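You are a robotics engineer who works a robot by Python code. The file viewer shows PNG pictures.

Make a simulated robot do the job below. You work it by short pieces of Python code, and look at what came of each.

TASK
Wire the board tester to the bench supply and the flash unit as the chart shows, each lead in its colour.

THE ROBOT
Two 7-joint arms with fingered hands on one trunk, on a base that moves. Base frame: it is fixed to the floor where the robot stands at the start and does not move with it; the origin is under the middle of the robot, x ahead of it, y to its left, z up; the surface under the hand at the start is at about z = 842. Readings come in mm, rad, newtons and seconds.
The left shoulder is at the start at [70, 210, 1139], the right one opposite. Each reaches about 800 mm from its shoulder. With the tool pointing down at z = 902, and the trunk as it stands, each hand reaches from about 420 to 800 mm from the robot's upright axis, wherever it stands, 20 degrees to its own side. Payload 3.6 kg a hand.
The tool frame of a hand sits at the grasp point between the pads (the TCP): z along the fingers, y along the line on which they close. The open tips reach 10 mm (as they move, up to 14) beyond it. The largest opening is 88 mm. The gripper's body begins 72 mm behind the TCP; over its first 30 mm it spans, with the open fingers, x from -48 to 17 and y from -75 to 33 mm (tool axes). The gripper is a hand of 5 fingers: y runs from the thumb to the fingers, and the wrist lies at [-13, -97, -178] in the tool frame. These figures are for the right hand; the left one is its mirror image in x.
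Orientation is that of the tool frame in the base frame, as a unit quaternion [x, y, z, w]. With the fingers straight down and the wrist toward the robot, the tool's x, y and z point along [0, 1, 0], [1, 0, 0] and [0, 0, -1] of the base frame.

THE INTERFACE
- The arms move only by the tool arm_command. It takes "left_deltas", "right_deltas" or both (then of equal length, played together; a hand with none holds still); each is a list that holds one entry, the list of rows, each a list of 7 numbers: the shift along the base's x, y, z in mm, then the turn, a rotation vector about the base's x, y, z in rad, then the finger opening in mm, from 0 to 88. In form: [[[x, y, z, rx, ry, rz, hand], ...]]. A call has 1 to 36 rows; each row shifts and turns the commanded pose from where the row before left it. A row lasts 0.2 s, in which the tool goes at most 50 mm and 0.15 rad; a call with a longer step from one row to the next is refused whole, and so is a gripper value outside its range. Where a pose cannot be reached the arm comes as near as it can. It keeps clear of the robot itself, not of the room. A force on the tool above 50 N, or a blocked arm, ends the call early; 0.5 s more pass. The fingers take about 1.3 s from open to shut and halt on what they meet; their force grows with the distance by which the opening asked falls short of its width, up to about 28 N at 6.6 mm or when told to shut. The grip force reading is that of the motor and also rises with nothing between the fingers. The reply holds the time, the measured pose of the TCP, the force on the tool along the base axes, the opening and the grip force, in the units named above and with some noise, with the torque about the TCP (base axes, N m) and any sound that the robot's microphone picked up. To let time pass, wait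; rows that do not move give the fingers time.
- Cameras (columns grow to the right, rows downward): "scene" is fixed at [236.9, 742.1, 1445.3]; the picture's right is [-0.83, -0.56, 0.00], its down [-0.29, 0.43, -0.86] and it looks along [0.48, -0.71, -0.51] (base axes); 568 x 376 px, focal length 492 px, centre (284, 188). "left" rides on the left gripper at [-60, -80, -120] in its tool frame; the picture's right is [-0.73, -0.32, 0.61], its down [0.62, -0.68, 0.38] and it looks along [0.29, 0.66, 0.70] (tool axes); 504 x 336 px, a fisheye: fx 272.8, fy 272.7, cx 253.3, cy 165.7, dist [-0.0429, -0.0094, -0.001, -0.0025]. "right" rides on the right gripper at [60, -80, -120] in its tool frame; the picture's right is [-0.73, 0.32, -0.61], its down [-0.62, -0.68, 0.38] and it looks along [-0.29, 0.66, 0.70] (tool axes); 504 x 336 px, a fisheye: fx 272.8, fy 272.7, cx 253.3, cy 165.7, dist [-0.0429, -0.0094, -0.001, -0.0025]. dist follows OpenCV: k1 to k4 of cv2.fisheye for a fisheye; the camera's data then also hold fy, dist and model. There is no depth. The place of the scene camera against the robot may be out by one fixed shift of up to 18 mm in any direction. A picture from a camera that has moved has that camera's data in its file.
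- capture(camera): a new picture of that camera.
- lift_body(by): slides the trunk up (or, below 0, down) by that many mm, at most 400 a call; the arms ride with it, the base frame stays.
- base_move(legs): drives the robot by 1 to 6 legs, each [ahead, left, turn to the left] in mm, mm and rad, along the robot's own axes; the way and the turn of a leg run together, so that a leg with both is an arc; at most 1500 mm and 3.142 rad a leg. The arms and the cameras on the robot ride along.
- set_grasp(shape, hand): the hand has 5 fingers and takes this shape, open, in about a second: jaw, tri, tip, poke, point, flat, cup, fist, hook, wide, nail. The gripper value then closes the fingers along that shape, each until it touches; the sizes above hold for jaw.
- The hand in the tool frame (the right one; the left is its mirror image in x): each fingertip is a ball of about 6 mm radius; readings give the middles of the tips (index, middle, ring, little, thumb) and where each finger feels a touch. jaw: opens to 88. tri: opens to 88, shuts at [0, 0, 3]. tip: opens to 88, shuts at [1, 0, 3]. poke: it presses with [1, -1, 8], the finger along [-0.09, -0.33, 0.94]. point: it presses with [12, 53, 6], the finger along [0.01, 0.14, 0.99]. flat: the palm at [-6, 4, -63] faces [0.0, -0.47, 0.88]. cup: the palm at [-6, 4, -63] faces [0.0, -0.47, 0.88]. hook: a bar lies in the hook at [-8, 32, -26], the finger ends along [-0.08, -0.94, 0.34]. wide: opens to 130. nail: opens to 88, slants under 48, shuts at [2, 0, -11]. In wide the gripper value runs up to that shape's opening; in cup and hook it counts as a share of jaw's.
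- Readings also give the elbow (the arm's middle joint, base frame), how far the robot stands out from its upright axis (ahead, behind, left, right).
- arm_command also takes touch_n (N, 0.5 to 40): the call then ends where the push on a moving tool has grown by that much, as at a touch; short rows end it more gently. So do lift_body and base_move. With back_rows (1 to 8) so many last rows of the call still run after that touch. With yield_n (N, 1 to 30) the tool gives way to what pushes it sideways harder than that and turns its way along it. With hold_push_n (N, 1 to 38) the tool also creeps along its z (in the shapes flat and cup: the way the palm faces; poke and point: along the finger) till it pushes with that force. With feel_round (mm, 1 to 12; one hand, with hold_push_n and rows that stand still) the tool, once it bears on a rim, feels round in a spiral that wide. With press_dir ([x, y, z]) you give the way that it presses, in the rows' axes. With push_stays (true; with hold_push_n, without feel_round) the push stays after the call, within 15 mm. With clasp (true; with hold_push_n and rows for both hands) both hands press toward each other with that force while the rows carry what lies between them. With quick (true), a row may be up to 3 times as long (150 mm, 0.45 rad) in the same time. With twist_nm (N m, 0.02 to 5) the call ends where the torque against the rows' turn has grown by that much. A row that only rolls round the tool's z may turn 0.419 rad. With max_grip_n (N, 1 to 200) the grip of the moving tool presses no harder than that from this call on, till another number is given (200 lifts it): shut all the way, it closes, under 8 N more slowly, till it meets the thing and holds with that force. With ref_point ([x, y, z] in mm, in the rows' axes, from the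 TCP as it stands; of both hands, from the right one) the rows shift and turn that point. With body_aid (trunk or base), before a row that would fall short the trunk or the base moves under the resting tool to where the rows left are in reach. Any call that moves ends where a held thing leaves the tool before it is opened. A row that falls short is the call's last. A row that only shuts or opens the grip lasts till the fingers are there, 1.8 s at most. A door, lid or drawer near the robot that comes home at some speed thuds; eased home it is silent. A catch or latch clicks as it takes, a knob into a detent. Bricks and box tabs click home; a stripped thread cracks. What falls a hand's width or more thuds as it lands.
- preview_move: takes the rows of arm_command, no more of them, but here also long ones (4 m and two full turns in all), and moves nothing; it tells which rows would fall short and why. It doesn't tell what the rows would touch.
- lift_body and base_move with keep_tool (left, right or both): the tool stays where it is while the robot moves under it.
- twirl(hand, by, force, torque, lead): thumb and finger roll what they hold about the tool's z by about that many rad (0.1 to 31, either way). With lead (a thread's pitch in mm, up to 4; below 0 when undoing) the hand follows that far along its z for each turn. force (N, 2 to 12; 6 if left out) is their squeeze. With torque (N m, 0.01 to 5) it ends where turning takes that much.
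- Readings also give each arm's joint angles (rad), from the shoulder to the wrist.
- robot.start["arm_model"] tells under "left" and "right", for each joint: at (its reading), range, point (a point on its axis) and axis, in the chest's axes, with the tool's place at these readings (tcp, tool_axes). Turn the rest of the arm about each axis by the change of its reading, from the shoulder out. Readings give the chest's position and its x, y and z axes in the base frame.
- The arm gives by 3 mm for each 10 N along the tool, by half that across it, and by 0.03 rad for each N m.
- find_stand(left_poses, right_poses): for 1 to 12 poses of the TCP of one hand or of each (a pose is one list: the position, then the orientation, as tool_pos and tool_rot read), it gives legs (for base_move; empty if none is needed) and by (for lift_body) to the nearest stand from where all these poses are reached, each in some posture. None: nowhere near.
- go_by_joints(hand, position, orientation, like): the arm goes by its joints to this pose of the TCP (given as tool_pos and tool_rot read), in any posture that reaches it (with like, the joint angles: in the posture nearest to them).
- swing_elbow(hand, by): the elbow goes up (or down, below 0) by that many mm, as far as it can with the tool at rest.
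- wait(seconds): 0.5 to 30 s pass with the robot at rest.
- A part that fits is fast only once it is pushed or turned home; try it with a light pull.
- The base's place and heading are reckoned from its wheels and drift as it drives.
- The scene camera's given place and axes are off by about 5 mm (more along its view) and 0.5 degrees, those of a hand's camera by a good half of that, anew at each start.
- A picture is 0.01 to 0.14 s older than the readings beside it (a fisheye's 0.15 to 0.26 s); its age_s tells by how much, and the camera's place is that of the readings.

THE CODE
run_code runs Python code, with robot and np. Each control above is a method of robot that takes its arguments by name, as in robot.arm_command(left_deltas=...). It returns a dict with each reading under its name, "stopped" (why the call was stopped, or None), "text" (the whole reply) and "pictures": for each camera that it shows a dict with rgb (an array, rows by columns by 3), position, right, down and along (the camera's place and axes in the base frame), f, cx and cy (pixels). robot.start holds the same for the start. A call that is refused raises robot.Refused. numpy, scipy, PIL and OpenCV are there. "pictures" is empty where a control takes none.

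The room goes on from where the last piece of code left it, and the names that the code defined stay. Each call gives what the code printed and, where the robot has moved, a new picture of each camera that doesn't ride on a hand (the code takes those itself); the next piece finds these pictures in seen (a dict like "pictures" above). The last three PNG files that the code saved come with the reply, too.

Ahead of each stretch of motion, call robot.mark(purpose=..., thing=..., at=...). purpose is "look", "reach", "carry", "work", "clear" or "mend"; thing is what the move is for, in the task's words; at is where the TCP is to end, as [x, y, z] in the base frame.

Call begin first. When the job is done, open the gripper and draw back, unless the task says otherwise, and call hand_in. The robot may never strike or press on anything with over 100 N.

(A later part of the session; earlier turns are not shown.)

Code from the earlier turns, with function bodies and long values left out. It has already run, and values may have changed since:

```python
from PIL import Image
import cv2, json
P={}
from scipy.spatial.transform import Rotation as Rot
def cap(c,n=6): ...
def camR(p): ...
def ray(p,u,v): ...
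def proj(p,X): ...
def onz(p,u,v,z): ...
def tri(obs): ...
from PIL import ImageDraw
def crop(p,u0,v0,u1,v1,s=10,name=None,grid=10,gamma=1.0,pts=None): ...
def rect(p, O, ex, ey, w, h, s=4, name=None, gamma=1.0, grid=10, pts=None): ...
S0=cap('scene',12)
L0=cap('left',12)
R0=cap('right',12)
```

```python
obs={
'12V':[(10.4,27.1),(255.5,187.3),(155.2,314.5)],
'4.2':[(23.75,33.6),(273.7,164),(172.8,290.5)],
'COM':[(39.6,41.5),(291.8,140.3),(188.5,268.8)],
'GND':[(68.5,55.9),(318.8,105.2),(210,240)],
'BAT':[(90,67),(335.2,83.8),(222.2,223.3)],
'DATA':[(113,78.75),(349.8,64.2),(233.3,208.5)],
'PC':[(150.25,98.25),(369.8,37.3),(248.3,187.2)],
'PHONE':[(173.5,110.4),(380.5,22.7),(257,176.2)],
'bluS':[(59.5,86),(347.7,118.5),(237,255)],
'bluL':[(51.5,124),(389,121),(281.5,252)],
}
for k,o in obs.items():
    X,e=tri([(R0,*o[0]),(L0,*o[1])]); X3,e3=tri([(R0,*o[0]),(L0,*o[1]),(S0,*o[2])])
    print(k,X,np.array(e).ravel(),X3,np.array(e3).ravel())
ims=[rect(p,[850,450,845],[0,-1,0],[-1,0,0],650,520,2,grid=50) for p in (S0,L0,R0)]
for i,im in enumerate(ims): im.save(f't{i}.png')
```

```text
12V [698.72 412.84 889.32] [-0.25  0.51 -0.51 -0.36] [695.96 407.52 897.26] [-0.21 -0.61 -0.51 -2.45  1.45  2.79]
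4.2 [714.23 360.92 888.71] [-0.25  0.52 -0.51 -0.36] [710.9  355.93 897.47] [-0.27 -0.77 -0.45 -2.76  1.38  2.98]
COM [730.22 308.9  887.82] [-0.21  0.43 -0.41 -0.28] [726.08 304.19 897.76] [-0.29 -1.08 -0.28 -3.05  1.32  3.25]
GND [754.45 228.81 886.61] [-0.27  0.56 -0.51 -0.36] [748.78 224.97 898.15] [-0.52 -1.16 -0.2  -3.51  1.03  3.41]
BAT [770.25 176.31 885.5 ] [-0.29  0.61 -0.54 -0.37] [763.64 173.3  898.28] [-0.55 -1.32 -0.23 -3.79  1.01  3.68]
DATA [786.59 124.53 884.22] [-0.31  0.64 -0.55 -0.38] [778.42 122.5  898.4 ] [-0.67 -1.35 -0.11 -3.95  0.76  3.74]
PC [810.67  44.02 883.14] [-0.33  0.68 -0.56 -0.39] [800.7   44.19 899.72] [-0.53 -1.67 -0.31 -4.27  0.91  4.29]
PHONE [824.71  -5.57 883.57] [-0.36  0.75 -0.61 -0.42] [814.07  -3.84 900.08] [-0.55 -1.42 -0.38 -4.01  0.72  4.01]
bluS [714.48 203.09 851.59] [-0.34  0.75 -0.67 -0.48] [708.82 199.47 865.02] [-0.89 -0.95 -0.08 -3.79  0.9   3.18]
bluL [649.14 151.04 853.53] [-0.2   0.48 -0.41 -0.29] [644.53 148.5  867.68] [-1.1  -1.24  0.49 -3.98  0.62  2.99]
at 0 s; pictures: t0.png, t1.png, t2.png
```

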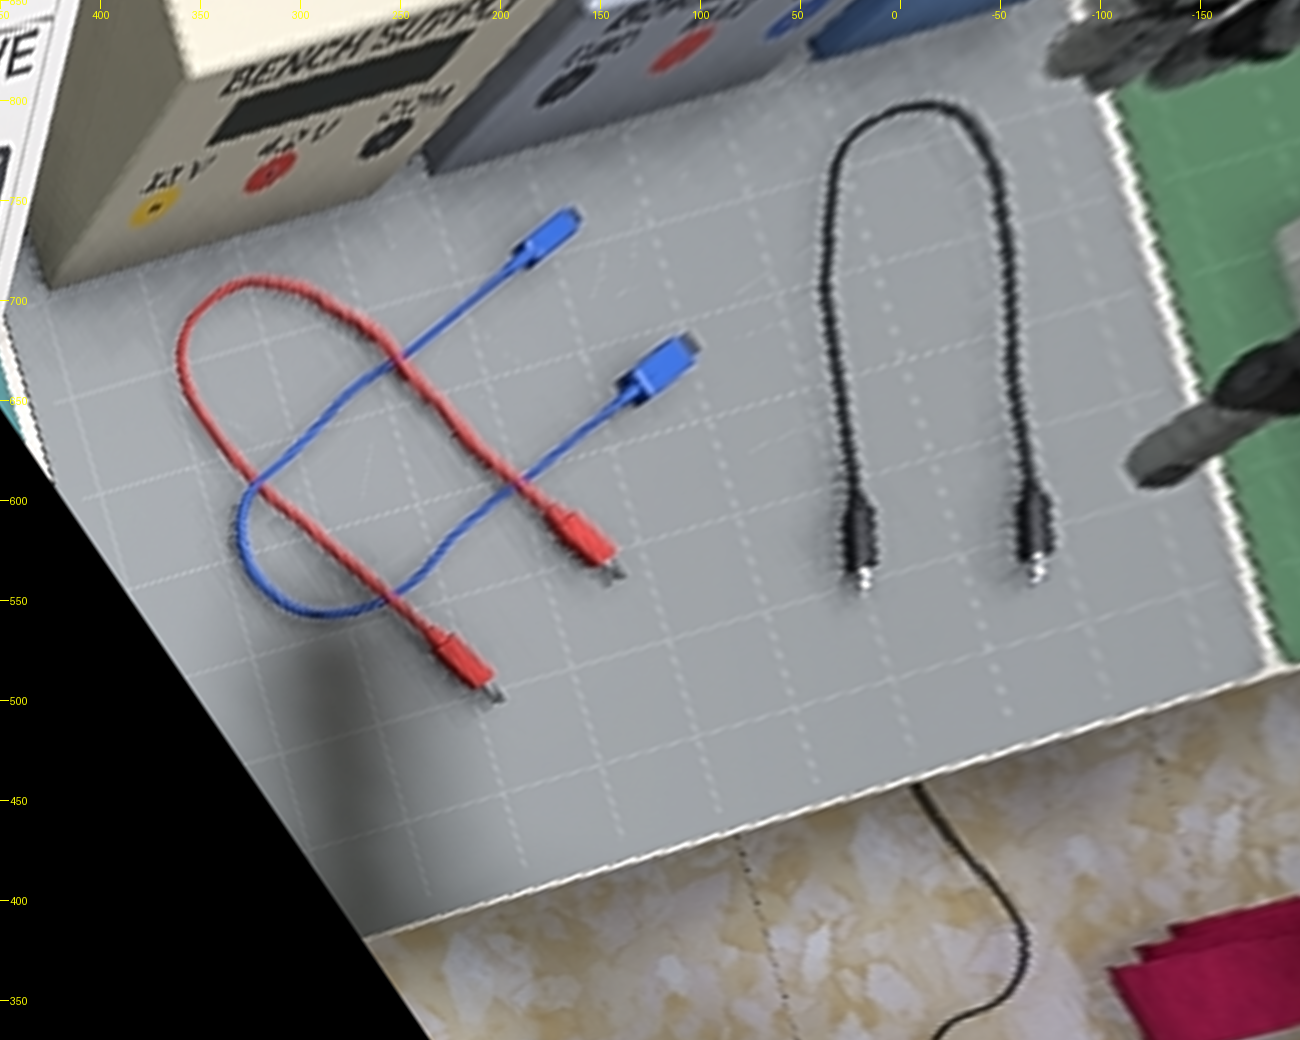

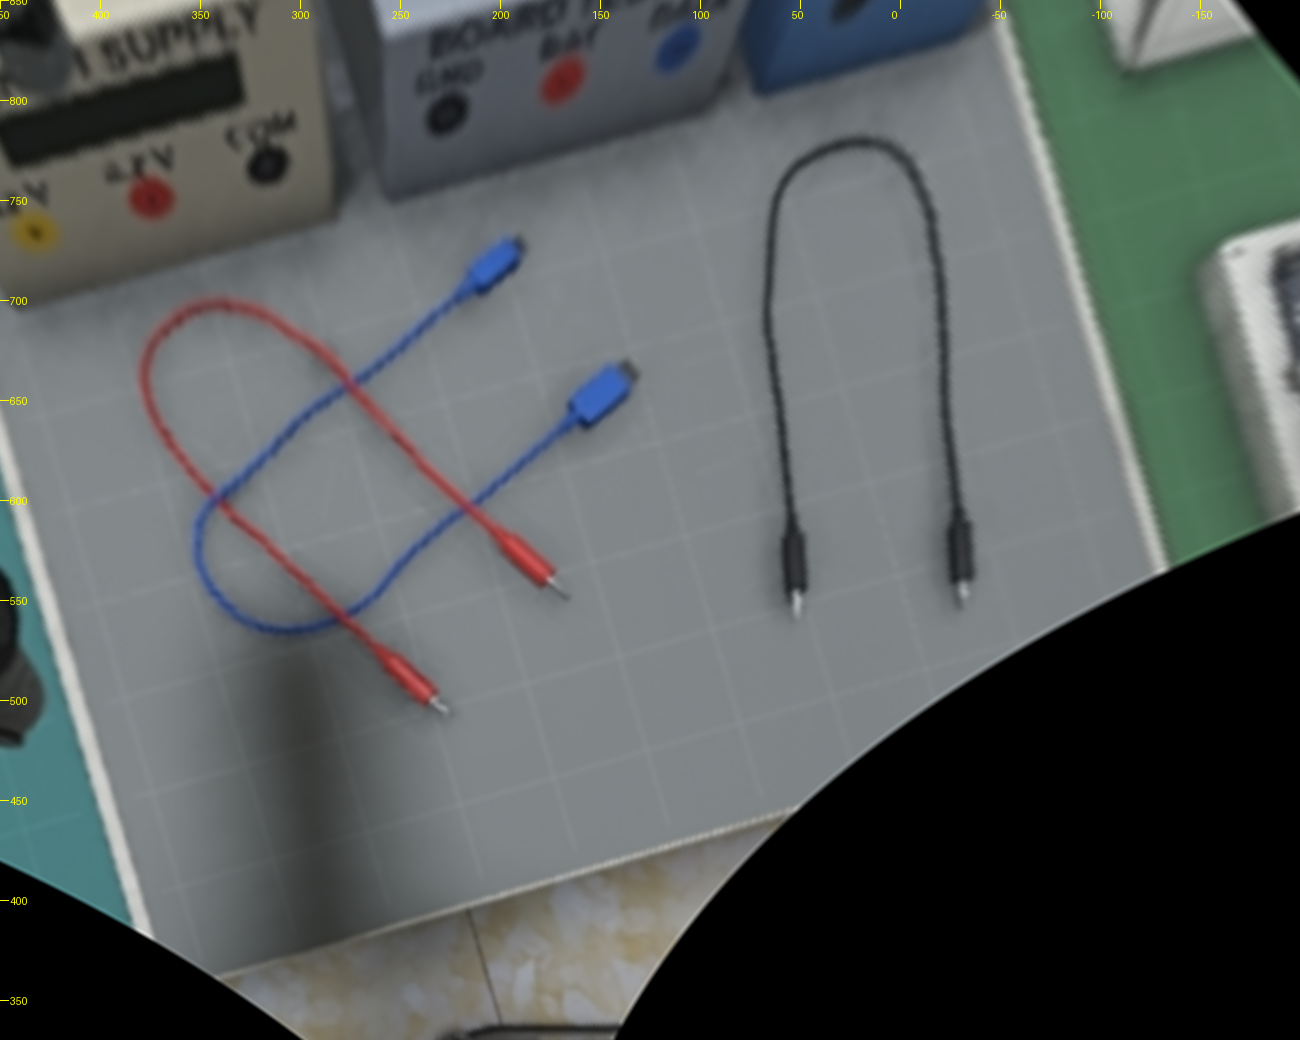

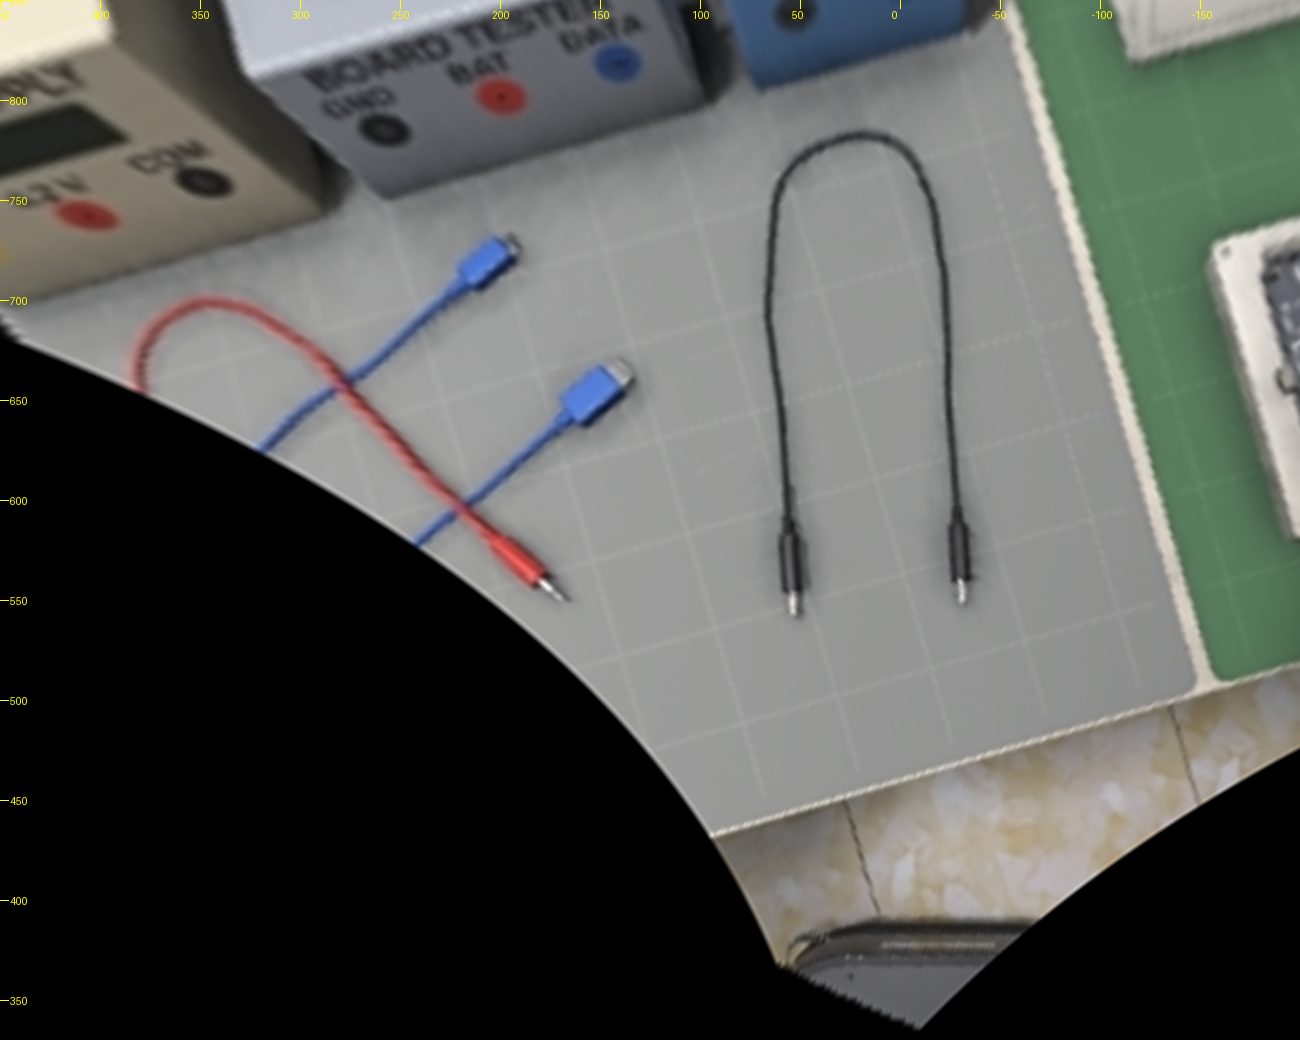

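```python
AM=robot.start['arm_model']
def rodr(a,t):
    K=np.array([[0,-a[2],a[1]],[a[2],0,-a[0]],[-a[1],a[0],0]]);return np.eye(3)+np.sin(t)*K+(1-np.cos(t))*K@K
ARM={}
for h in ['left','right']:
    m=AM[h];ax=np.array(m['axis'],float);ax/=np.linalg.norm(ax,axis=1)[:,None]
    Rt=np.array(m['tool_axes'],float).T;u,s,vt=np.linalg.svd(Rt)
    ARM[h]=dict(at=np.array(m['at']),rng=np.array(m['range']),pt=np.array(m['point'],float),ax=ax,tcp=np.array(m['tcp'],float),Rt=u@vt)
def fk(h,q):
    m=ARM[h];R=np.eye(3);t=np.zeros(3);pts=[];axs=[]
    for i in range(7):
        pts.append(R@m['pt'][i]+t);axs.append(R@m['ax'][i])
        Ri=rodr(m['ax'][i],q[i]-m['at'][i]);t=t+R@(m['pt'][i]-Ri@m['pt'][i]);R=R@Ri
    return R@m['tcp']+t,R@m['Rt'],np.array(pts),np.array(axs)
def ik(h,p,R,q0,it=60,kn=0.3):
    m=ARM[h];q=np.array(q0,float);lo,hi=m['rng'].T;mid=(lo+hi)/2;hw=(hi-lo)/2
    for k in range(it):
        pp,RR,pts,axs=fk(h,q)
        e=np.r_[(p-pp)/300,Rot.from_matrix(R@RR.T).as_rotvec()]
        J=np.vstack([np.cross(axs,pp-pts).T/300,axs.T])
        Ji=J.T@np.linalg.inv(J@J.T+1e-3*np.eye(6))
        mg=np.minimum(q-lo,hi-q)
        g=-np.sign(q-mid)*np.exp(-mg/0.2)
        dq=Ji@e+(kn*(np.eye(7)-np.linalg.pinv(J)@J)@g if k<it-6 else 0)
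        n=np.abs(dq).max()
        if n>0.3:dq*=0.3/n
        q=np.clip(q+dq,lo,hi)
    pp,RR,pts,axs=fk(h,q)
    err=np.linalg.norm(p-pp)+300*np.linalg.norm(Rot.from_matrix(R@RR.T).as_rotvec())
    return q,err,np.minimum(q-lo,hi-q).min(),pts
def Rz(a): return Rot.from_euler('z',a).as_matrix()
def toolR(h,theta,tilt):
    # theta: direction of plug's pin (deg); pin on index side; tilt: fingers lean toward the pin
    t=np.radians(theta);a=np.radians(tilt)
    d=np.array([np.cos(t),np.sin(t),0]);dn=np.array([0,0,-1.])
    z=np.cos(a)*dn+np.sin(a)*d; f=np.cos(a)*d-np.sin(a)*dn
    x=f if h=='right' else -f
    return np.array([x,np.cross(z,x),z]).T
TH=16.8
nb=np.array([np.cos(np.radians(TH)),np.sin(np.radians(TH)),0]);vb=np.array([-nb[1],nb[0],0]);zb=np.array([0,0,1.])
SOCK={k:tri([(R0,*o[0]),(L0,*o[1])])[0] for k,o in obs.items()}
PL={'blkL':([572,53,850],181),'blkR':([577,-30,850],181),'redA':([571,189,850],223),'redB':([512,246,850],224),'bluS':([716,204,850],-52),'bluL':([650,151,850],-52)}
for k,v in SOCK.items(): print(k,v@nb,v@vb)
for k,v in PL.items(): print(k,np.array(v[0])@nb,np.array(v[0])@vb)
def evalstand(h,bx,by,hd,cz,tilt,verbose=False):
    Rb=Rz(np.radians(hd));o=np.array([bx,by,cz])
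    out={}
    poses={k:(np.array(v[0],float),v[1]) for k,v in PL.items()}
    for k in ['4.2','COM','GND','BAT','DATA','PHONE']: poses[k]=(SOCK[k]-20*nb,TH)
    for k,(p,th) in poses.items():
        best=(-1,None)
        for q0 in SEEDS[h]:
            q,err,mg,pts=ik(h,Rb.T@(p-o),Rb.T@toolR(h,th,tilt),q0,it=40)
            sc=mg if err<2 else -err/300
            if sc>best[0] or best[1] is None: best=(sc,q,Rb@pts[3]+o)
        out[k]=best
        if verbose: print(k,'%.2f'%best[0],best[1],best[2])
    return out
SEEDS={'left':[ARM['left']['at'],np.array([1,.8,-1,1.4,-1.,1,0]),np.array([1,.8,-1,1.4,1.,-1,0]),np.array([1,.8,1,1.4,1.,-1,0])]}
import time;t0=time.time()
b=130*nb-150*vb
o=evalstand('left',b[0],b[1],TH,1300,10,True);print(time.time()-t0)
```

```text
12V 788.2202385383104 193.2650765448265
4.2 788.0678302234993 139.08073864443227
COM 788.3327960073582 84.65559969748223
GND 788.3822771319419 0.9896938775945211
BAT 788.3351627982129 -53.84504359854846
DATA 789.0110740918748 -108.13083635271238
PC 788.7956500458706 -192.17372693046053
PHONE 787.9001281709543 -243.701753287627
bluS 742.6798806617592 -12.086419629381982
bluL 665.0856356433281 -43.032377865912316
blkL 562.9054378263995 -114.58825448303821
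blkR 543.7023961676687 -195.49093176292214
redA 601.2564427133156 15.896228978267429
redB 561.2494047847584 87.51631635731907
bluS 744.4032468096324 -11.653589115699956
bluL 665.9014747344588 -43.31542388656441
blkL 0.47 [ 1.1   0.41 -1.75  1.22 -1.12  0.94  1.87] [ 391.96  279.9  1163.6 ]
blkR 0.51 [ 1.07  0.24 -1.72  1.19 -1.23  0.9   2.03] [ 412.71  232.31 1149.86]
redA 0.69 [ 1.    0.82 -1.63  1.42 -1.23  0.61  2.31] [ 298.3   365.05 1174.98]
redB 0.80 [ 0.92  1.03 -1.58  1.52 -1.14  0.62  2.14] [ 239.44  392.88 1188.82]
bluS 0.43 [ 0.73  0.39 -1.06  1.21  0.25 -0.99  1.32] [ 341.91  264.16 1092.45]
bluL 0.27 [ 0.19  0.01 -0.32  1.55 -0.24 -1.14  0.8 ] [ 255.    133.15 1004.59]
4.2 0.19 [ 1.34  0.27 -2.15  0.73 -1.91  1.22 -0.77] [ 432.54  253.47 1215.25]
COM 0.15 [ 1.33  0.14 -2.18  0.66 -1.86  1.27 -0.73] [ 447.17  218.07 1210.84]
GND 0.09 [ 1.05 -0.31  0.47  0.2  -1.28 -1.31  2.06] [ 453.22  115.1  1175.91]
BAT -0.06 [ 1.22 -0.2  -2.05  0.33 -1.93  1.4  -0.75] [ 457.5   109.92 1186.17]
DATA -0.16 [ 1.24 -0.26 -2.08  0.38 -1.89  1.41 -0.67] [ 459.26   92.15 1192.77]
PHONE -0.61 [ 1.24 -0.29 -2.05  0.37 -1.9   1.41 -0.53] [ 458.99   83.39 1194.19]
1.1655640602111816
at 0 s; pictures: none, as the robot has not moved
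```

```python
def rodv(a,t):
    a=np.asarray(a,float);K=np.array([[0,-a[2],a[1]],[a[2],0,-a[0]],[-a[1],a[0],0]]);t=np.asarray(t)[...,None,None]
    return np.eye(3)+np.sin(t)*K+(1-np.cos(t))*(K@K)
def ang(a,u,v):
    up=u-(u@a)[...,None]*a;vp=v-(v@a)[...,None]*a
    return np.arctan2(np.cross(up,vp)@a,(up*vp).sum(-1))
def dec3(R,a1,a2,a3,sg):
    q=R@a3;c12=a1@a2;cr=np.cross(a1,a2)
    al=(c12*(a2@a3)-q@a1)/(c12**2-1);be=(c12*(q@a1)-(a2@a3))/(c12**2-1)
    g=np.sqrt(np.maximum(1-al**2-be**2-2*al*be*c12,0)/(cr@cr))*sg
    z=al[:,None]*a1+be[:,None]*a2+g[:,None]*cr
    t2=ang(a2,np.broadcast_to(a3,z.shape),z);t1=ang(a1,z,q)
    R3=np.swapaxes(rodv(a1,t1)@rodv(a2,t2),1,2)@R
    t3=ang(a3,np.broadcast_to(a2,z.shape),R3@a2)
    return np.stack([t1,t2,t3],1)
PSI=np.linspace(-np.pi,np.pi,72,endpoint=False)
for h in ARM:
    m=ARM[h];qs=np.linspace(m['rng'][3,0],m['rng'][3,1],300)
    W=(rodv(m['ax'][3],qs-m['at'][3])@(m['pt'][5]-m['pt'][3]))+m['pt'][3]-m['pt'][1]
    d=np.linalg.norm(W,axis=1);i=d.argmax();m['tab']=(d[i:][::-1],qs[i:][::-1]);m['wt']=m['Rt'].T@(m['pt'][5]-m['tcp'])
    print(h,d.max(),qs[i],m['wt'])
def wrap(q,lo,hi):
    mid=(lo+hi)/2;return (q-mid+np.pi)%(2*np.pi)-np.pi+mid
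def aik(h,p,R):
    m=ARM[h];S=m['pt'][1];w=p+R@m['wt']-S;d=np.linalg.norm(w)
    if d>m['tab'][0][-1]: return None,-(d-m['tab'][0][-1])/100,None
    q4=np.interp(d,*m['tab']);R4=rodr(m['ax'][3],q4-m['at'][3]);w0=R4@(m['pt'][5]-m['pt'][3])+m['pt'][3]-S
    cr=np.cross(w0,w);Ra=rodr(cr/np.linalg.norm(cr),np.arctan2(np.linalg.norm(cr),w0@w))
    Rs=rodv(w/d,PSI)@Ra;Rw=np.swapaxes(Rs@R4,1,2)@(R@m['Rt'].T);el=Rs@(m['pt'][3]-S)+S
    Q=[];E=[]
    for s1 in (1,-1):
        A=dec3(Rs,*m['ax'][:3],s1)
        for s2 in (1,-1):
            B=dec3(Rw,*m['ax'][4:],s2)
            Q.append(np.c_[A+m['at'][:3],np.full(len(A),q4),B+m['at'][4:]]);E.append(el)
    Q=wrap(np.vstack(Q),*m['rng'].T);mg=np.minimum(Q-m['rng'][:,0],m['rng'][:,1]-Q).min(1)
    return Q,mg,np.vstack(E)
def best(h,p,R,u,v,hd,cz):
    Rb=Rz(np.radians(TH+hd));o=u*nb+v*vb+cz*zb
    Q,mg,E=aik(h,Rb.T@(p-o),Rb.T@R)
    if Q is None: return mg,None,None
    i=mg.argmax();return mg[i],Q[i],E[i]
poses={k:(np.array(v[0],float),v[1]) for k,v in PL.items()}
for k in ['4.2','COM','GND','BAT','DATA','PHONE']: poses[k]=(SOCK[k]-20*nb,TH)
print(list(poses))
for tilt in (8,25):
  for cz in (1139,1250):
    for v in (-100,-200,-300,-400,-500):
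        print(tilt,cz,v,np.array([best('left',p,toolR('left',th,tilt),150,v,0,cz)[0] for p,th in poses.values()]))
```

```text
left 600.7605569024935 0.1923977591973244 [  12.65  -96.85 -177.81]
right 600.6778031026586 0.1923977591973244 [ -12.61  -96.86 -177.81]
['blkL', 'blkR', 'redA', 'redB', 'bluS', 'bluL', '4.2', 'COM', 'GND', 'BAT', 'DATA', 'PHONE']
8 1139 -100 [ 0.6   0.63  0.6   0.47  0.37  0.27  0.07  0.04 -0.   -0.06 -0.08 -0.87]
8 1139 -200 [ 0.52  0.6   0.67  0.58  0.44  0.31  0.09  0.09  0.04  0.04 -0.02 -0.26]
8 1139 -300 [ 0.42  0.5   0.51  0.43  0.54  0.41  0.23  0.14  0.09  0.07  0.04 -0.04]
8 1139 -400 [0.24 0.38 0.36 0.24 0.66 0.54 0.47 0.33 0.16 0.09 0.1  0.05]
8 1139 -500 [ 0.12  0.23  0.11 -0.16  0.78  0.72 -0.16  0.55  0.36  0.25  0.14  0.08]
8 1250 -100 [ 0.61  0.59  0.81  0.68  0.46  0.3   0.14  0.11  0.05 -0.06 -0.32 -1.09]
8 1250 -200 [ 0.56  0.64  0.8   0.78  0.53  0.37  0.19  0.15  0.13  0.08  0.04 -0.5 ]
8 1250 -300 [ 0.5   0.58  0.67  0.61  0.68  0.52  0.29  0.23  0.16  0.14  0.12 -0.02]
8 1250 -400 [0.38 0.51 0.48 0.35 0.83 0.73 0.45 0.4  0.24 0.2  0.16 0.09]
8 1250 -500 [ 0.21  0.38  0.01 -0.27  0.94  0.94 -0.39 -0.13  0.44  0.32  0.24  0.15]
25 1139 -100 [ 0.39  0.44  0.63  0.57  0.53  0.36  0.12  0.09  0.08  0.05  0.02 -0.53]
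25 1139 -200 [ 0.32  0.41  0.51  0.4   0.65  0.43  0.15  0.12  0.09  0.1   0.08 -0.09]
25 1139 -300 [0.22 0.34 0.31 0.21 0.79 0.48 0.22 0.19 0.12 0.13 0.09 0.05]
25 1139 -400 [ 0.05  0.2   0.07 -0.07  0.91  0.65  0.38  0.29  0.19  0.16  0.12  0.1 ]
25 1139 -500 [-0.07  0.06 -0.15 -0.42  0.88  0.92  0.67  0.49  0.31  0.24  0.19  0.13]
25 1250 -100 [ 0.39  0.4   0.68  0.7   0.63  0.42  0.16  0.15  0.1   0.09 -0.02 -0.79]
25 1250 -200 [ 0.36  0.43  0.59  0.52  0.77  0.57  0.24  0.19  0.17  0.13  0.1  -0.18]
25 1250 -300 [0.26 0.38 0.39 0.29 0.96 0.72 0.35 0.3  0.2  0.17 0.16 0.1 ]
25 1250 -400 [ 0.14  0.29  0.04 -0.03  1.1   0.88  0.55  0.43  0.31  0.26  0.2   0.13]
25 1250 -500 [-0.05  0.15 -0.49 -0.74  0.76  1.16 -0.07  0.65  0.46  0.37  0.31  0.17]
at 0 s; pictures: none, as the robot has not moved
```

```python
a=crop(L0,420,230,504,336,6,gamma=0.7);b=crop(R0,0,240,110,336,6,gamma=0.7)
im=Image.new('RGB',(a.width+b.width,a.height));im.paste(a,(0,0));im.paste(b,(a.width,0));im.save('a.png')
a=rect(L0,[700,500,200],[0,-1,0],[-1,0,0],900,700,.8,grid=100,gamma=.7);b=rect(R0,[700,500,200],[0,-1,0],[-1,0,0],900,700,.8,grid=100,gamma=.7)
im=Image.new('RGB',(a.width+b.width,a.height));im.paste(a,(0,0));im.paste(b,(a.width,0));im.save('b.png')
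res=[]
for u in (150,):
 for hd in (-15,0,15,30,45):
  for cz in (1200,1280,1360,1400):
    for v in (-200,-300,-400,-500):
        m=np.array([best('left',p,toolR('left',th,8),u,v,hd,cz)[0] for p,th in poses.values()])
        res.append((m.min(),u,v,hd,cz,m))
res.sort(key=lambda r:-r[0])
for r in res[:14]: print('%.2f'%r[0],*r[1:])
```

```text
0.13 150 -300 -15 1360 [0.64 0.75 0.81 0.69 0.85 0.63 0.53 0.42 0.28 0.25 0.22 0.13]
0.13 150 -400 -15 1280 [0.47 0.58 0.53 0.37 0.95 0.75 0.71 0.57 0.38 0.29 0.19 0.13]
0.08 150 -300 -15 1280 [0.58 0.67 0.8  0.7  0.72 0.54 0.46 0.36 0.21 0.14 0.13 0.08]
0.08 150 -400 0 1200 [0.32 0.45 0.43 0.32 0.77 0.65 0.5  0.36 0.2  0.17 0.13 0.08]
0.05 150 -400 -15 1200 [0.31 0.48 0.55 0.37 0.83 0.56 0.66 0.52 0.35 0.26 0.18 0.05]
0.02 150 -300 -15 1200 [0.5  0.55 0.79 0.71 0.62 0.42 0.42 0.33 0.18 0.1  0.07 0.02]
-0.02 150 -300 0 1200 [ 0.45  0.57  0.61  0.52  0.59  0.45  0.25  0.18  0.14  0.1   0.09 -0.02]
-0.04 150 -400 0 1280 [ 0.4   0.51  0.49  0.34  0.87  0.76 -0.04  0.45  0.29  0.24  0.21  0.1 ]
-0.04 150 -500 -15 1200 [ 0.3   0.42  0.15 -0.04  1.01  0.8   0.27  0.7   0.56  0.45  0.33  0.1 ]
-0.06 150 -400 -15 1360 [ 0.51  0.65  0.47  0.19  1.06  0.9  -0.06  0.6   0.45  0.35  0.29  0.19]
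-0.06 150 -200 -15 1200 [ 0.59  0.6   0.6   0.59  0.44  0.26  0.25  0.16  0.07  0.04  0.06 -0.06]
-0.06 150 -200 -15 1280 [ 0.68  0.72  0.79  0.78  0.54  0.33  0.27  0.17  0.12  0.12  0.08 -0.06]
-0.12 150 -300 0 1280 [ 0.5   0.6   0.71  0.62  0.71  0.54  0.33  0.26  0.21  0.17  0.13 -0.12]
-0.17 150 -300 -15 1400 [ 0.67  0.75  0.77  0.63  0.93  0.69  0.48  0.49  0.36  0.31  0.27 -0.17]
at 0 s; pictures: a.png, b.png
```

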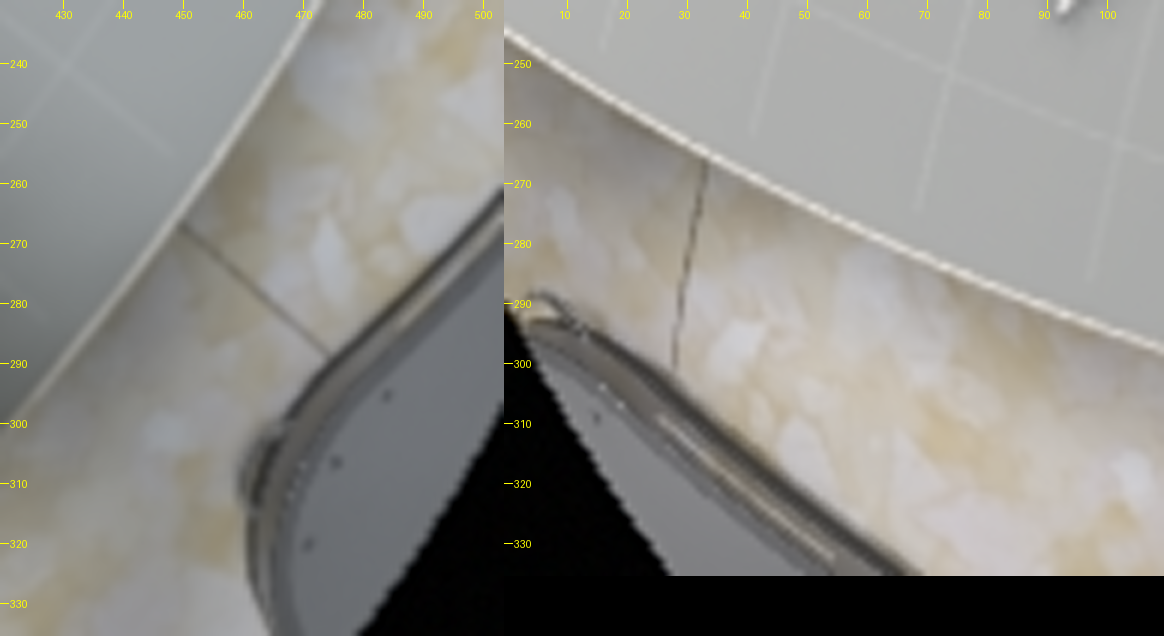

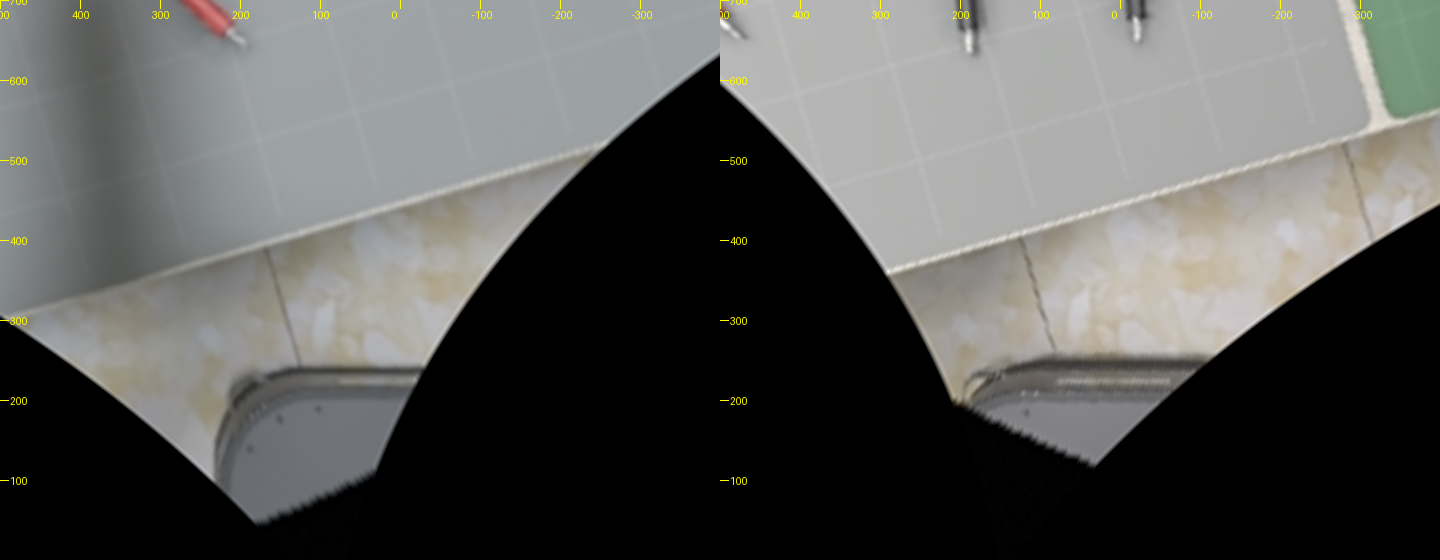

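```python
for nm,uv in dict(red1=(472,248),red2=(497,249),c1=(410,256),c2=(460,256),c3=(490,282),c4=(566,245),wall=(500,180)).items():
    X=onz(S0,*uv,0);print(nm,X,X@nb,X@vb)
res=[]
for u in (125,):
 for hd in (-17,-30,-45,-60):
  for cz in (1200,1260,1320,1380):
    for v in (-150,-200,-250,-300,-350,-400):
        m=np.array([best('left',p,toolR('left',th,8),u,v,hd,cz)[0] for p,th in poses.values()])
        res.append((m.min(),u,v,hd,cz,m))
res.sort(key=lambda r:-r[0])
for r in res[:20]: print('%.2f'%r[0],*r[1:])
rect(S0,[1100,700,845],[0,-1,0],[-1,0,0],1400,900,1,'a.png',grid=100)
```

```text
red1 [  541.9  -1292.56     0.  ] 145.1800948261492 -1394.022784008986
red2 [  441.91 -1351.29     0.  ] 32.48841597929584 -1421.3399538475842
c1 [  762.24 -1070.39     0.  ] 420.32708817104793 -1245.0189881251172
c2 [  570.48 -1200.72     0.  ] 199.08294765216345 -1314.3571816292397
c3 [  408.28 -1096.12     0.  ] 74.03736785013304 -1167.3418371460002
c4 [  176.89 -1568.64     0.  ] -284.04968236153445 -1552.8183027574528
wall [  593.62 -2035.72     0.  ] -20.10387092869612 -2120.4059735773094
0.41 125 -150 -60 1380 [0.93 0.84 0.58 0.42 0.64 0.51 0.72 0.58 0.56 0.5  0.47 0.41]
0.38 125 -200 -60 1380 [0.88 0.85 0.49 0.38 0.64 0.48 0.84 0.67 0.59 0.55 0.5  0.42]
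0.33 125 -300 -45 1380 [0.77 0.94 0.56 0.37 0.75 0.59 0.76 0.68 0.63 0.54 0.47 0.33]
0.32 125 -150 -60 1320 [0.71 0.63 0.55 0.32 0.48 0.42 0.72 0.58 0.55 0.49 0.45 0.37]
0.30 125 -250 -45 1380 [0.88 0.91 0.69 0.5  0.71 0.61 0.67 0.67 0.55 0.48 0.4  0.3 ]
0.30 125 -200 -45 1380 [0.95 0.9  0.83 0.62 0.75 0.58 0.66 0.6  0.48 0.41 0.35 0.3 ]
0.28 125 -300 -45 1320 [0.8  0.73 0.31 0.28 0.59 0.53 0.67 0.64 0.6  0.52 0.44 0.28]
0.28 125 -250 -60 1380 [0.76 0.89 0.39 0.28 0.64 0.46 0.9  0.84 0.6  0.59 0.56 0.44]
0.27 125 -250 -30 1380 [0.76 0.88 0.89 0.74 0.83 0.59 0.65 0.54 0.41 0.33 0.28 0.27]
0.27 125 -150 -60 1260 [0.53 0.44 0.61 0.31 0.39 0.27 0.68 0.63 0.57 0.49 0.44 0.32]
0.26 125 -300 -45 1260 [0.73 0.55 0.55 0.26 0.55 0.39 0.74 0.65 0.6  0.52 0.44 0.27]
0.26 125 -350 -45 1200 [0.58 0.47 0.45 0.26 0.58 0.47 0.7  0.68 0.67 0.61 0.53 0.3 ]
0.25 125 -300 -45 1200 [0.59 0.41 0.57 0.36 0.61 0.37 0.68 0.69 0.62 0.53 0.42 0.25]
0.25 125 -350 -30 1380 [0.64 0.82 0.54 0.29 1.09 0.8  0.38 0.71 0.57 0.47 0.4  0.25]
0.25 125 -150 -45 1380 [0.97 0.92 0.97 0.77 0.65 0.51 0.61 0.51 0.41 0.35 0.32 0.25]
0.24 125 -300 -30 1380 [0.72 0.84 0.73 0.55 0.95 0.72 0.7  0.64 0.48 0.4  0.33 0.24]
0.24 125 -200 -60 1320 [0.77 0.3  0.24 0.25 0.52 0.44 0.85 0.72 0.58 0.55 0.49 0.37]
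0.24 125 -150 -45 1320 [0.75 0.71 0.8  0.76 0.59 0.35 0.58 0.5  0.38 0.32 0.27 0.24]
0.23 125 -200 -45 1320 [0.77 0.69 0.83 0.58 0.64 0.44 0.66 0.57 0.46 0.37 0.32 0.23]
0.21 125 -250 -45 1260 [0.65 0.51 0.73 0.46 0.58 0.44 0.66 0.67 0.53 0.44 0.36 0.21]
at 0 s; pictures: a.png
```

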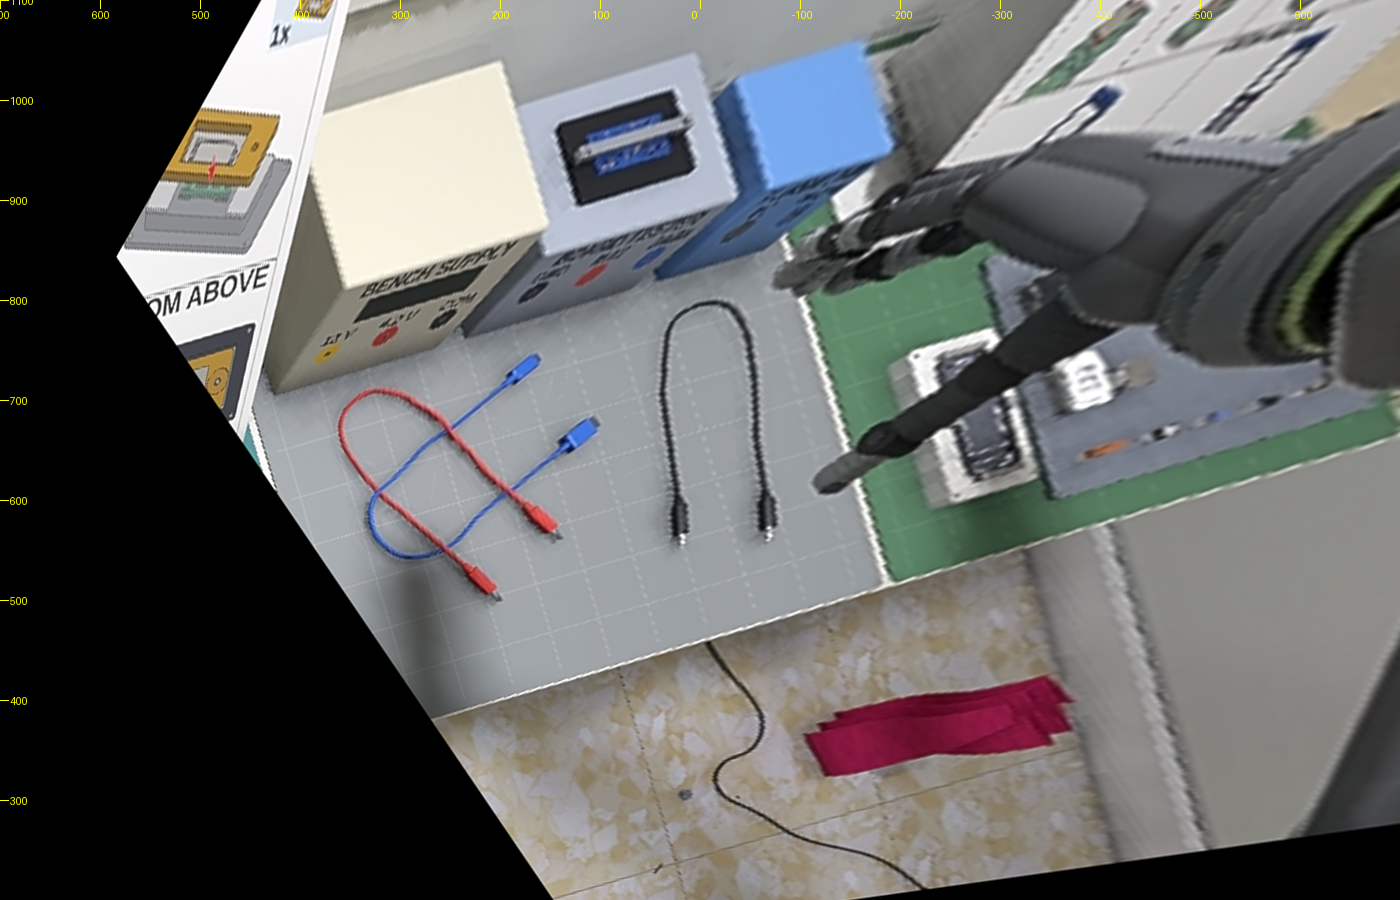

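```python
def famtable(u,v,hd,cz,tilt=8):
    Rb=Rz(np.radians(TH+hd));o=u*nb+v*vb+cz*zb
    for k,(p,th) in poses.items():
        Q,mg,E=aik('left',Rb.T@(p-o),Rb.T@toolR('left',th,tilt))
        s=k.ljust(6)
        for sg in (-1,1):
            m=np.where(np.sign(Q[:,5])==sg,mg,-9);i=m.argmax();s+=' | %.2f '%m[i]+str(Q[i])+' el %.0f'%(E[i][2]+cz)
        print(s)
famtable(120,-220,-45,1370)
def track(u,v,hd,cz,seq,q0):
    Rb=Rz(np.radians(TH+hd));o=u*nb+v*vb+cz*zb;q=np.array(q0);out=[]
    for (n0,p0,t0),(n1,p1,t1) in zip(seq[:-1],seq[1:]):
        mm=9;ee=0;dm=0
        N=int(max(abs(t1-t0)/8,np.linalg.norm(p1-p0)/30,2))
        for s in np.linspace(0,1,N+1)[1:]:
            p=p0+(p1-p0)*s+zb*50*np.sin(np.pi*s)
            qn,err,mg,pts=ik('left',Rb.T@(p-o),Rb.T@toolR('left',t0+(t1-t0)*s,8),q,it=14,kn=.15)
            dm=max(dm,abs(qn-q).max());q=qn;mm=min(mm,mg);ee=max(ee,err)
        print(n0,n1,'mg %.2f err %.1f dq %.2f'%(mm,ee,dm),q)
u,v,hd,cz=120,-220,-45,1370
Rb=Rz(np.radians(TH+hd));o=u*nb+v*vb+cz*zb
st=('start',Rb@ARM['left']['tcp']+o,-90+TH+hd)
def pz(k): 
    p,t=poses[k]; return (k,p,t-360 if t>90 else t)
track(u,v,hd,cz,[st]+[pz(k) for k in ['blkL','COM','blkR','GND','redA','4.2','redB','BAT','bluS','DATA','bluL','PHONE']],ARM['left']['at'])
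```

```text
blkL   | 0.66 [-0.43  1.22 -0.45  1.53  2.2  -0.66 -1.71] el 1254 | 0.91 [ 0.27  1.37 -1.39  1.53 -0.4   0.51  1.08] el 1287
blkR   | 0.86 [-0.1   1.18 -0.76  1.63  1.95 -0.55 -1.36] el 1235 | 0.88 [ 0.03  1.22 -0.94  1.63 -1.09  0.49  1.73] el 1245
redA   | 0.39 [-0.76  0.6   0.58  1.35  1.72 -0.97 -1.39] el 1177 | 0.76 [-0.02  1.46 -1.47  1.35  0.86  0.65  0.47] el 1309
redB   | 0.32 [-0.81  1.39 -0.76  1.24 -2.37 -0.8  -2.68] el 1303 | 0.58 [-0.58  1.42 -1.06  1.24  0.88  0.84  0.41] el 1303
bluS   | 0.74 [-0.42  1.24 -0.47  1.45  0.11 -0.61  2.2 ] el 1258 | -0.06 [-0.48  0.64  0.34  1.45 -2.92  0.73 -1.99] el 1144
bluL   | 0.58 [-0.57  0.32  0.46  1.73  0.04 -0.83  1.05] el 1114 | -0.19 [ 0.05 -0.24  1.24  1.73 -3.05  0.89  3.02] el 1067
4.2    | 0.67 [ 0.75  0.35  1.87  1.09 -1.31 -0.75  0.98] el 1162 | 0.67 [ 0.75  0.35  1.87  1.09  1.83  0.75 -2.16] el 1162
COM    | 0.64 [ 0.85  0.23  1.89  1.19 -1.43 -0.72  1.05] el 1172 | 0.64 [ 0.85  0.23  1.89  1.19  1.71  0.72 -2.1 ] el 1172
GND    | 0.51 [ 1.04  0.11  2.02  1.25 -1.77 -0.61  1.26] el 1208 | 0.51 [ 1.04  0.11  2.02  1.25  1.37  0.61 -1.89] el 1208
BAT    | 0.44 [ 1.14  0.04  2.11  1.25 -2.04 -0.58  1.48] el 1230 | 0.44 [ 1.14  0.04  2.11  1.25  1.1   0.58 -1.66] el 1230
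DATA   | 0.38 [ 1.18 -0.02  2.14  1.2  -2.23 -0.62  1.7 ] el 1240 | 0.38 [ 1.18 -0.02  2.14  1.2   0.91  0.62 -1.44] el 1240
PHONE  | 0.29 [ 1.21 -0.11  2.17  0.89 -2.54 -0.89  2.13] el 1246 | 0.31 [ 1.24 -0.09  2.25  0.89  0.49  0.87 -0.97] el 1253
start blkL mg 0.08 err 0.0 dq 0.28 [ 0.32  1.37 -1.45  1.53  2.77 -0.5  -2.08]
blkL COM mg 0.00 err 487.8 dq 0.77 [ 0.52  0.2   1.45  1.19  2.11  1.04 -1.95]
COM blkR mg 0.00 err 449.0 dq 0.81 [-0.18  1.15 -0.65  1.63  1.88 -0.6  -1.33]
blkR GND mg 0.00 err 281.7 dq 0.65 [ 0.5   0.07  1.24  1.25  2.1   1.17 -1.77]
GND redA mg 0.00 err 490.7 dq 1.29 [-0.86  0.75  0.43  1.35  1.97 -0.8  -1.45]
redA 4.2 mg 0.21 err 0.0 dq 0.22 [ 0.2   0.39  1.15  1.09 -0.62 -1.19  1.35]
4.2 redB mg 0.26 err 0.0 dq 0.20 [-0.8   0.49  0.78  1.24  1.72 -1.14 -1.58]
redB BAT mg 0.17 err 0.0 dq 0.23 [ 0.56 -0.02  1.22  1.25 -1.16 -1.18  1.46]
BAT bluS mg 0.28 err 0.0 dq 0.25 [ 0.09  0.04  1.17  1.45  0.09 -0.88 -0.02]
bluS DATA mg 0.23 err 0.0 dq 0.25 [ 0.73 -0.11  1.38  1.2  -1.42 -1.09  1.54]
DATA bluL mg 0.08 err 0.0 dq 0.29 [-0.06 -0.2   1.12  1.73  0.09 -0.88  0.03]
bluL PHONE mg 0.12 err 0.0 dq 0.32 [ 0.79 -0.15  1.16  0.89 -1.5  -1.28  1.92]
at 0 s; pictures: none, as the robot has not moved
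```

```python
def Rq(q): return Rot.from_quat(q).as_matrix()
st0=robot.start
def vprev(u,v,hd,cz,names,tilt=8,nseg=4,show=True):
    Rb=Rz(np.radians(TH+hd));o=u*nb+v*vb+cz*zb;c=np.array(st0['chest position'])
    p=np.array(st0['left_tool_pos']);R=Rq(st0['left_tool_rot']);rows=[];lab=[]
    pp=Rb@(p-c)+o;tt=-90+TH+hd
    for k in names:
        _,p1,t1=pz(k)
        for s in np.linspace(0,1,nseg+1)[1:]:
            pn=Rb.T@(pp+(p1-pp)*s+zb*50*np.sin(np.pi*s)-o)+c;Rn=Rb.T@toolR('left',tt+(t1-tt)*s,tilt)
            rows.append([*(pn-p),*Rot.from_matrix(Rn@R.T).as_rotvec(),30]);p=pn;R=Rn;lab.append(k)
        pp,tt=p1,t1
    r=robot.preview_move(left_deltas=[np.array(rows).tolist()])
    return r
r=vprev(120,-220,-45,1370,['blkL','COM','blkR','GND'])
print(r.keys());print(r['text'])
r=vprev(120,-220,-45,1370,['bluS','DATA','bluL','PHONE','redA','4.2'])
print(r['text'])
```

```text
dict_keys(['stopped', 'text', 'every row is in reach', 'left fingertips at the last pose, as now bent (base frame)', 'pictures'])
every row is in reach
left fingertips at the last pose, as now bent (base frame): [[274.0, 653.0, 655.0], [264.0, 644.0, 653.0], [254.0, 634.0, 654.0], [244.0, 622.0, 668.0], [340.0, 579.0, 656.0]]
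every row is in reach
left fingertips at the last pose, as now bent (base frame): [[176.0, 750.0, 657.0], [166.0, 741.0, 655.0], [156.0, 731.0, 656.0], [146.0, 719.0, 670.0], [242.0, 676.0, 658.0]]
at 0 s; pictures: scene
```

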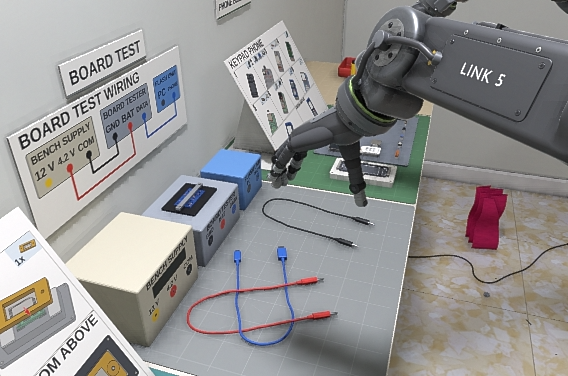

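```python
for stand in [(120,-220,-45,1350),(120,-220,-35,1350),(120,-250,-40,1300),(120,-180,-45,1350)]:
    for ch in (['bluL','PHONE','bluS','DATA','redA','BAT'],['DATA','redB','4.2','blkL','COM'],['BAT','blkR','GND']):
        try:
            r=vprev(*stand,ch,nseg=5);print(stand,ch,r['text'].split('left fingertips')[0].strip())
        except robot.Refused as e: print(stand,ch,'REF',e)
```

```text
(120, -220, -45, 1350) ['bluL', 'PHONE', 'bluS', 'DATA', 'redA', 'BAT'] left hand would fall short: row 24, 25, 26 (row 24: joint 3, 7 at its end (1 is at the shoulder); short by 5.0 mm and 0.052 rad; another posture of the arm reaches the last pose; with body_aid the robot looks for a place from which the rows are in reach)
(120, -220, -45, 1350) ['DATA', 'redB', '4.2', 'blkL', 'COM'] left hand would fall short: row 5, 6, 7, 9, 10, 11, 12, 20, 21, 23, 24, 25 (row 5: joint 1, 7 at its end (1 is at the shoulder); short by 92.0 mm and 0.332 rad; another posture of the arm reaches the last pose; with body_aid the robot looks for a place from which the rows are in reach)
(120, -220, -45, 1350) ['BAT', 'blkR', 'GND'] left hand would fall short: row 5, 6, 7 (row 5: joint 1, 7 at its end (1 is at the shoulder); short by 79.0 mm and 0.279 rad; another posture of the arm reaches the last pose; with body_aid the robot looks for a place from which the rows are in reach)
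(120, -220, -35, 1350) ['bluL', 'PHONE', 'bluS', 'DATA', 'redA', 'BAT'] left hand would fall short: row 25, 28, 29, 30 (row 25: joint 7 at its end (1 is at the shoulder); short by 52.0 mm and 0.506 rad; another posture of the arm reaches the last pose; with body_aid the robot looks for a place from which the rows are in reach)
(120, -220, -35, 1350) ['DATA', 'redB', '4.2', 'blkL', 'COM'] left hand would fall short: row 5, 6, 7, 8, 9, 10, 11, 12, 19, 20, 21, 22 (row 5: joint 1, 2 at its end (1 is at the shoulder); short by 114.0 mm and 0.401 rad; another posture of the arm reaches the last pose; with body_aid the robot looks for a place from which the rows are in reach)
(120, -220, -35, 1350) ['BAT', 'blkR', 'GND'] left hand would fall short: row 5, 6, 7, 8, 9, 10, 11, 12, 13, 14, 15 (row 5: joint 1, 2 at its end (1 is at the shoulder); short by 101.0 mm and 0.349 rad; another posture of the arm reaches the last pose; with body_aid the robot looks for a place from which the rows are in reach)
(120, -250, -40, 1300) ['bluL', 'PHONE', 'bluS', 'DATA', 'redA', 'BAT'] left hand would fall short: row 8 (row 8: joint 6 at its end (1 is at the shoulder); short by 41.0 mm and 0.227 rad; another posture of the arm reaches the last pose; with body_aid the robot looks for a place from which the rows are in reach)
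(120, -250, -40, 1300) ['DATA', 'redB', '4.2', 'blkL', 'COM'] left hand would fall short: row 5, 6 (row 5: joint 1 at its end (1 is at the shoulder); short by 50.0 mm and 0.175 rad; another posture of the arm reaches the last pose; with body_aid the robot looks for a place from which the rows are in reach)
(120, -250, -40, 1300) ['BAT', 'blkR', 'GND'] left hand would fall short: row 5, 6 (row 5: joint 1 at its end (1 is at the shoulder); short by 36.0 mm and 0.122 rad; another posture of the arm reaches the last pose; with body_aid the robot looks for a place from which the rows are in reach)
(120, -180, -45, 1350) ['bluL', 'PHONE', 'bluS', 'DATA', 'redA', 'BAT'] left hand would fall short: row 25, 26 (row 25: joint 7 at its end (1 is at the shoulder); short by 48.0 mm and 0.454 rad; another posture of the arm reaches the last pose; with body_aid the robot looks for a place from which the rows are in reach)
(120, -180, -45, 1350) ['DATA', 'redB', '4.2', 'blkL', 'COM'] left hand would fall short: row 5, 6, 7, 9, 10, 11, 12, 19, 20, 21, 22 (row 5: joint 1, 2, 7 at its end (1 is at the shoulder); short by 100.0 mm and 0.367 rad; another posture of the arm reaches the last pose; with body_aid the robot looks for a place from which the rows are in reach)
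(120, -180, -45, 1350) ['BAT', 'blkR', 'GND'] left hand would fall short: row 5, 6, 7, 8, 9, 10, 11, 12 (row 5: joint 1, 7 at its end (1 is at the shoulder); short by 88.0 mm and 0.314 rad; another posture of the arm reaches the last pose; with body_aid the robot looks for a place from which the rows are in reach)
at 0 s; pictures: scene
```

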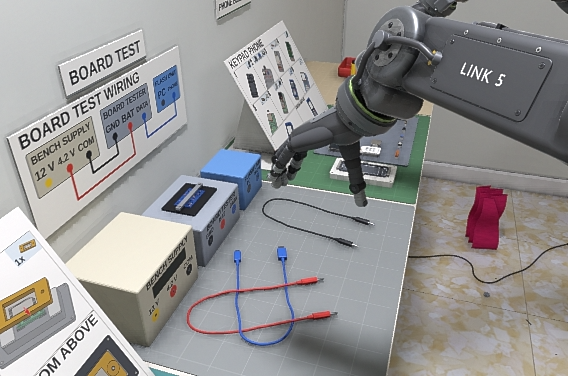

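```python
import re
def nshort(r):
    t=r['text']
    if t.startswith('every'): return 0
    m=re.search(r'row ([\d, ]+)\(',t);return len(m.group(1).split(','))
t0=time.time()
chs=(['bluL','PHONE','bluS','DATA','redA','BAT'],['bluS','BAT','redB','4.2','blkL'],['redB','COM','blkR','GND'])
for hd in (-45,-58):
  for v in (-240,-320):
    for cz in (1220,1300,1380):
        if time.time()-t0>200: break
        print(hd,v,cz,[nshort(vprev(120,v,hd,cz,ch,nseg=5)) for ch in chs],'%.0f'%(time.time()-t0))
```

```text
-45 -240 1220 [1, 0, 1] 2
-45 -240 1300 [0, 0, 0] 3
-45 -240 1380 [0, 0, 0] 6
-45 -320 1220 [0, 0, 1] 8
-45 -320 1300 [0, 0, 0] 9
-45 -320 1380 [0, 0, 0] 12
-58 -240 1220 [2, 5, 13] 14
-58 -240 1300 [5, 0, 0] 16
-58 -240 1380 [9, 0, 0] 18
-58 -320 1220 [1, 2, 18] 20
-58 -320 1300 [1, 0, 0] 22
-58 -320 1380 [12, 7, 8] 24
at 0 s; pictures: scene
```

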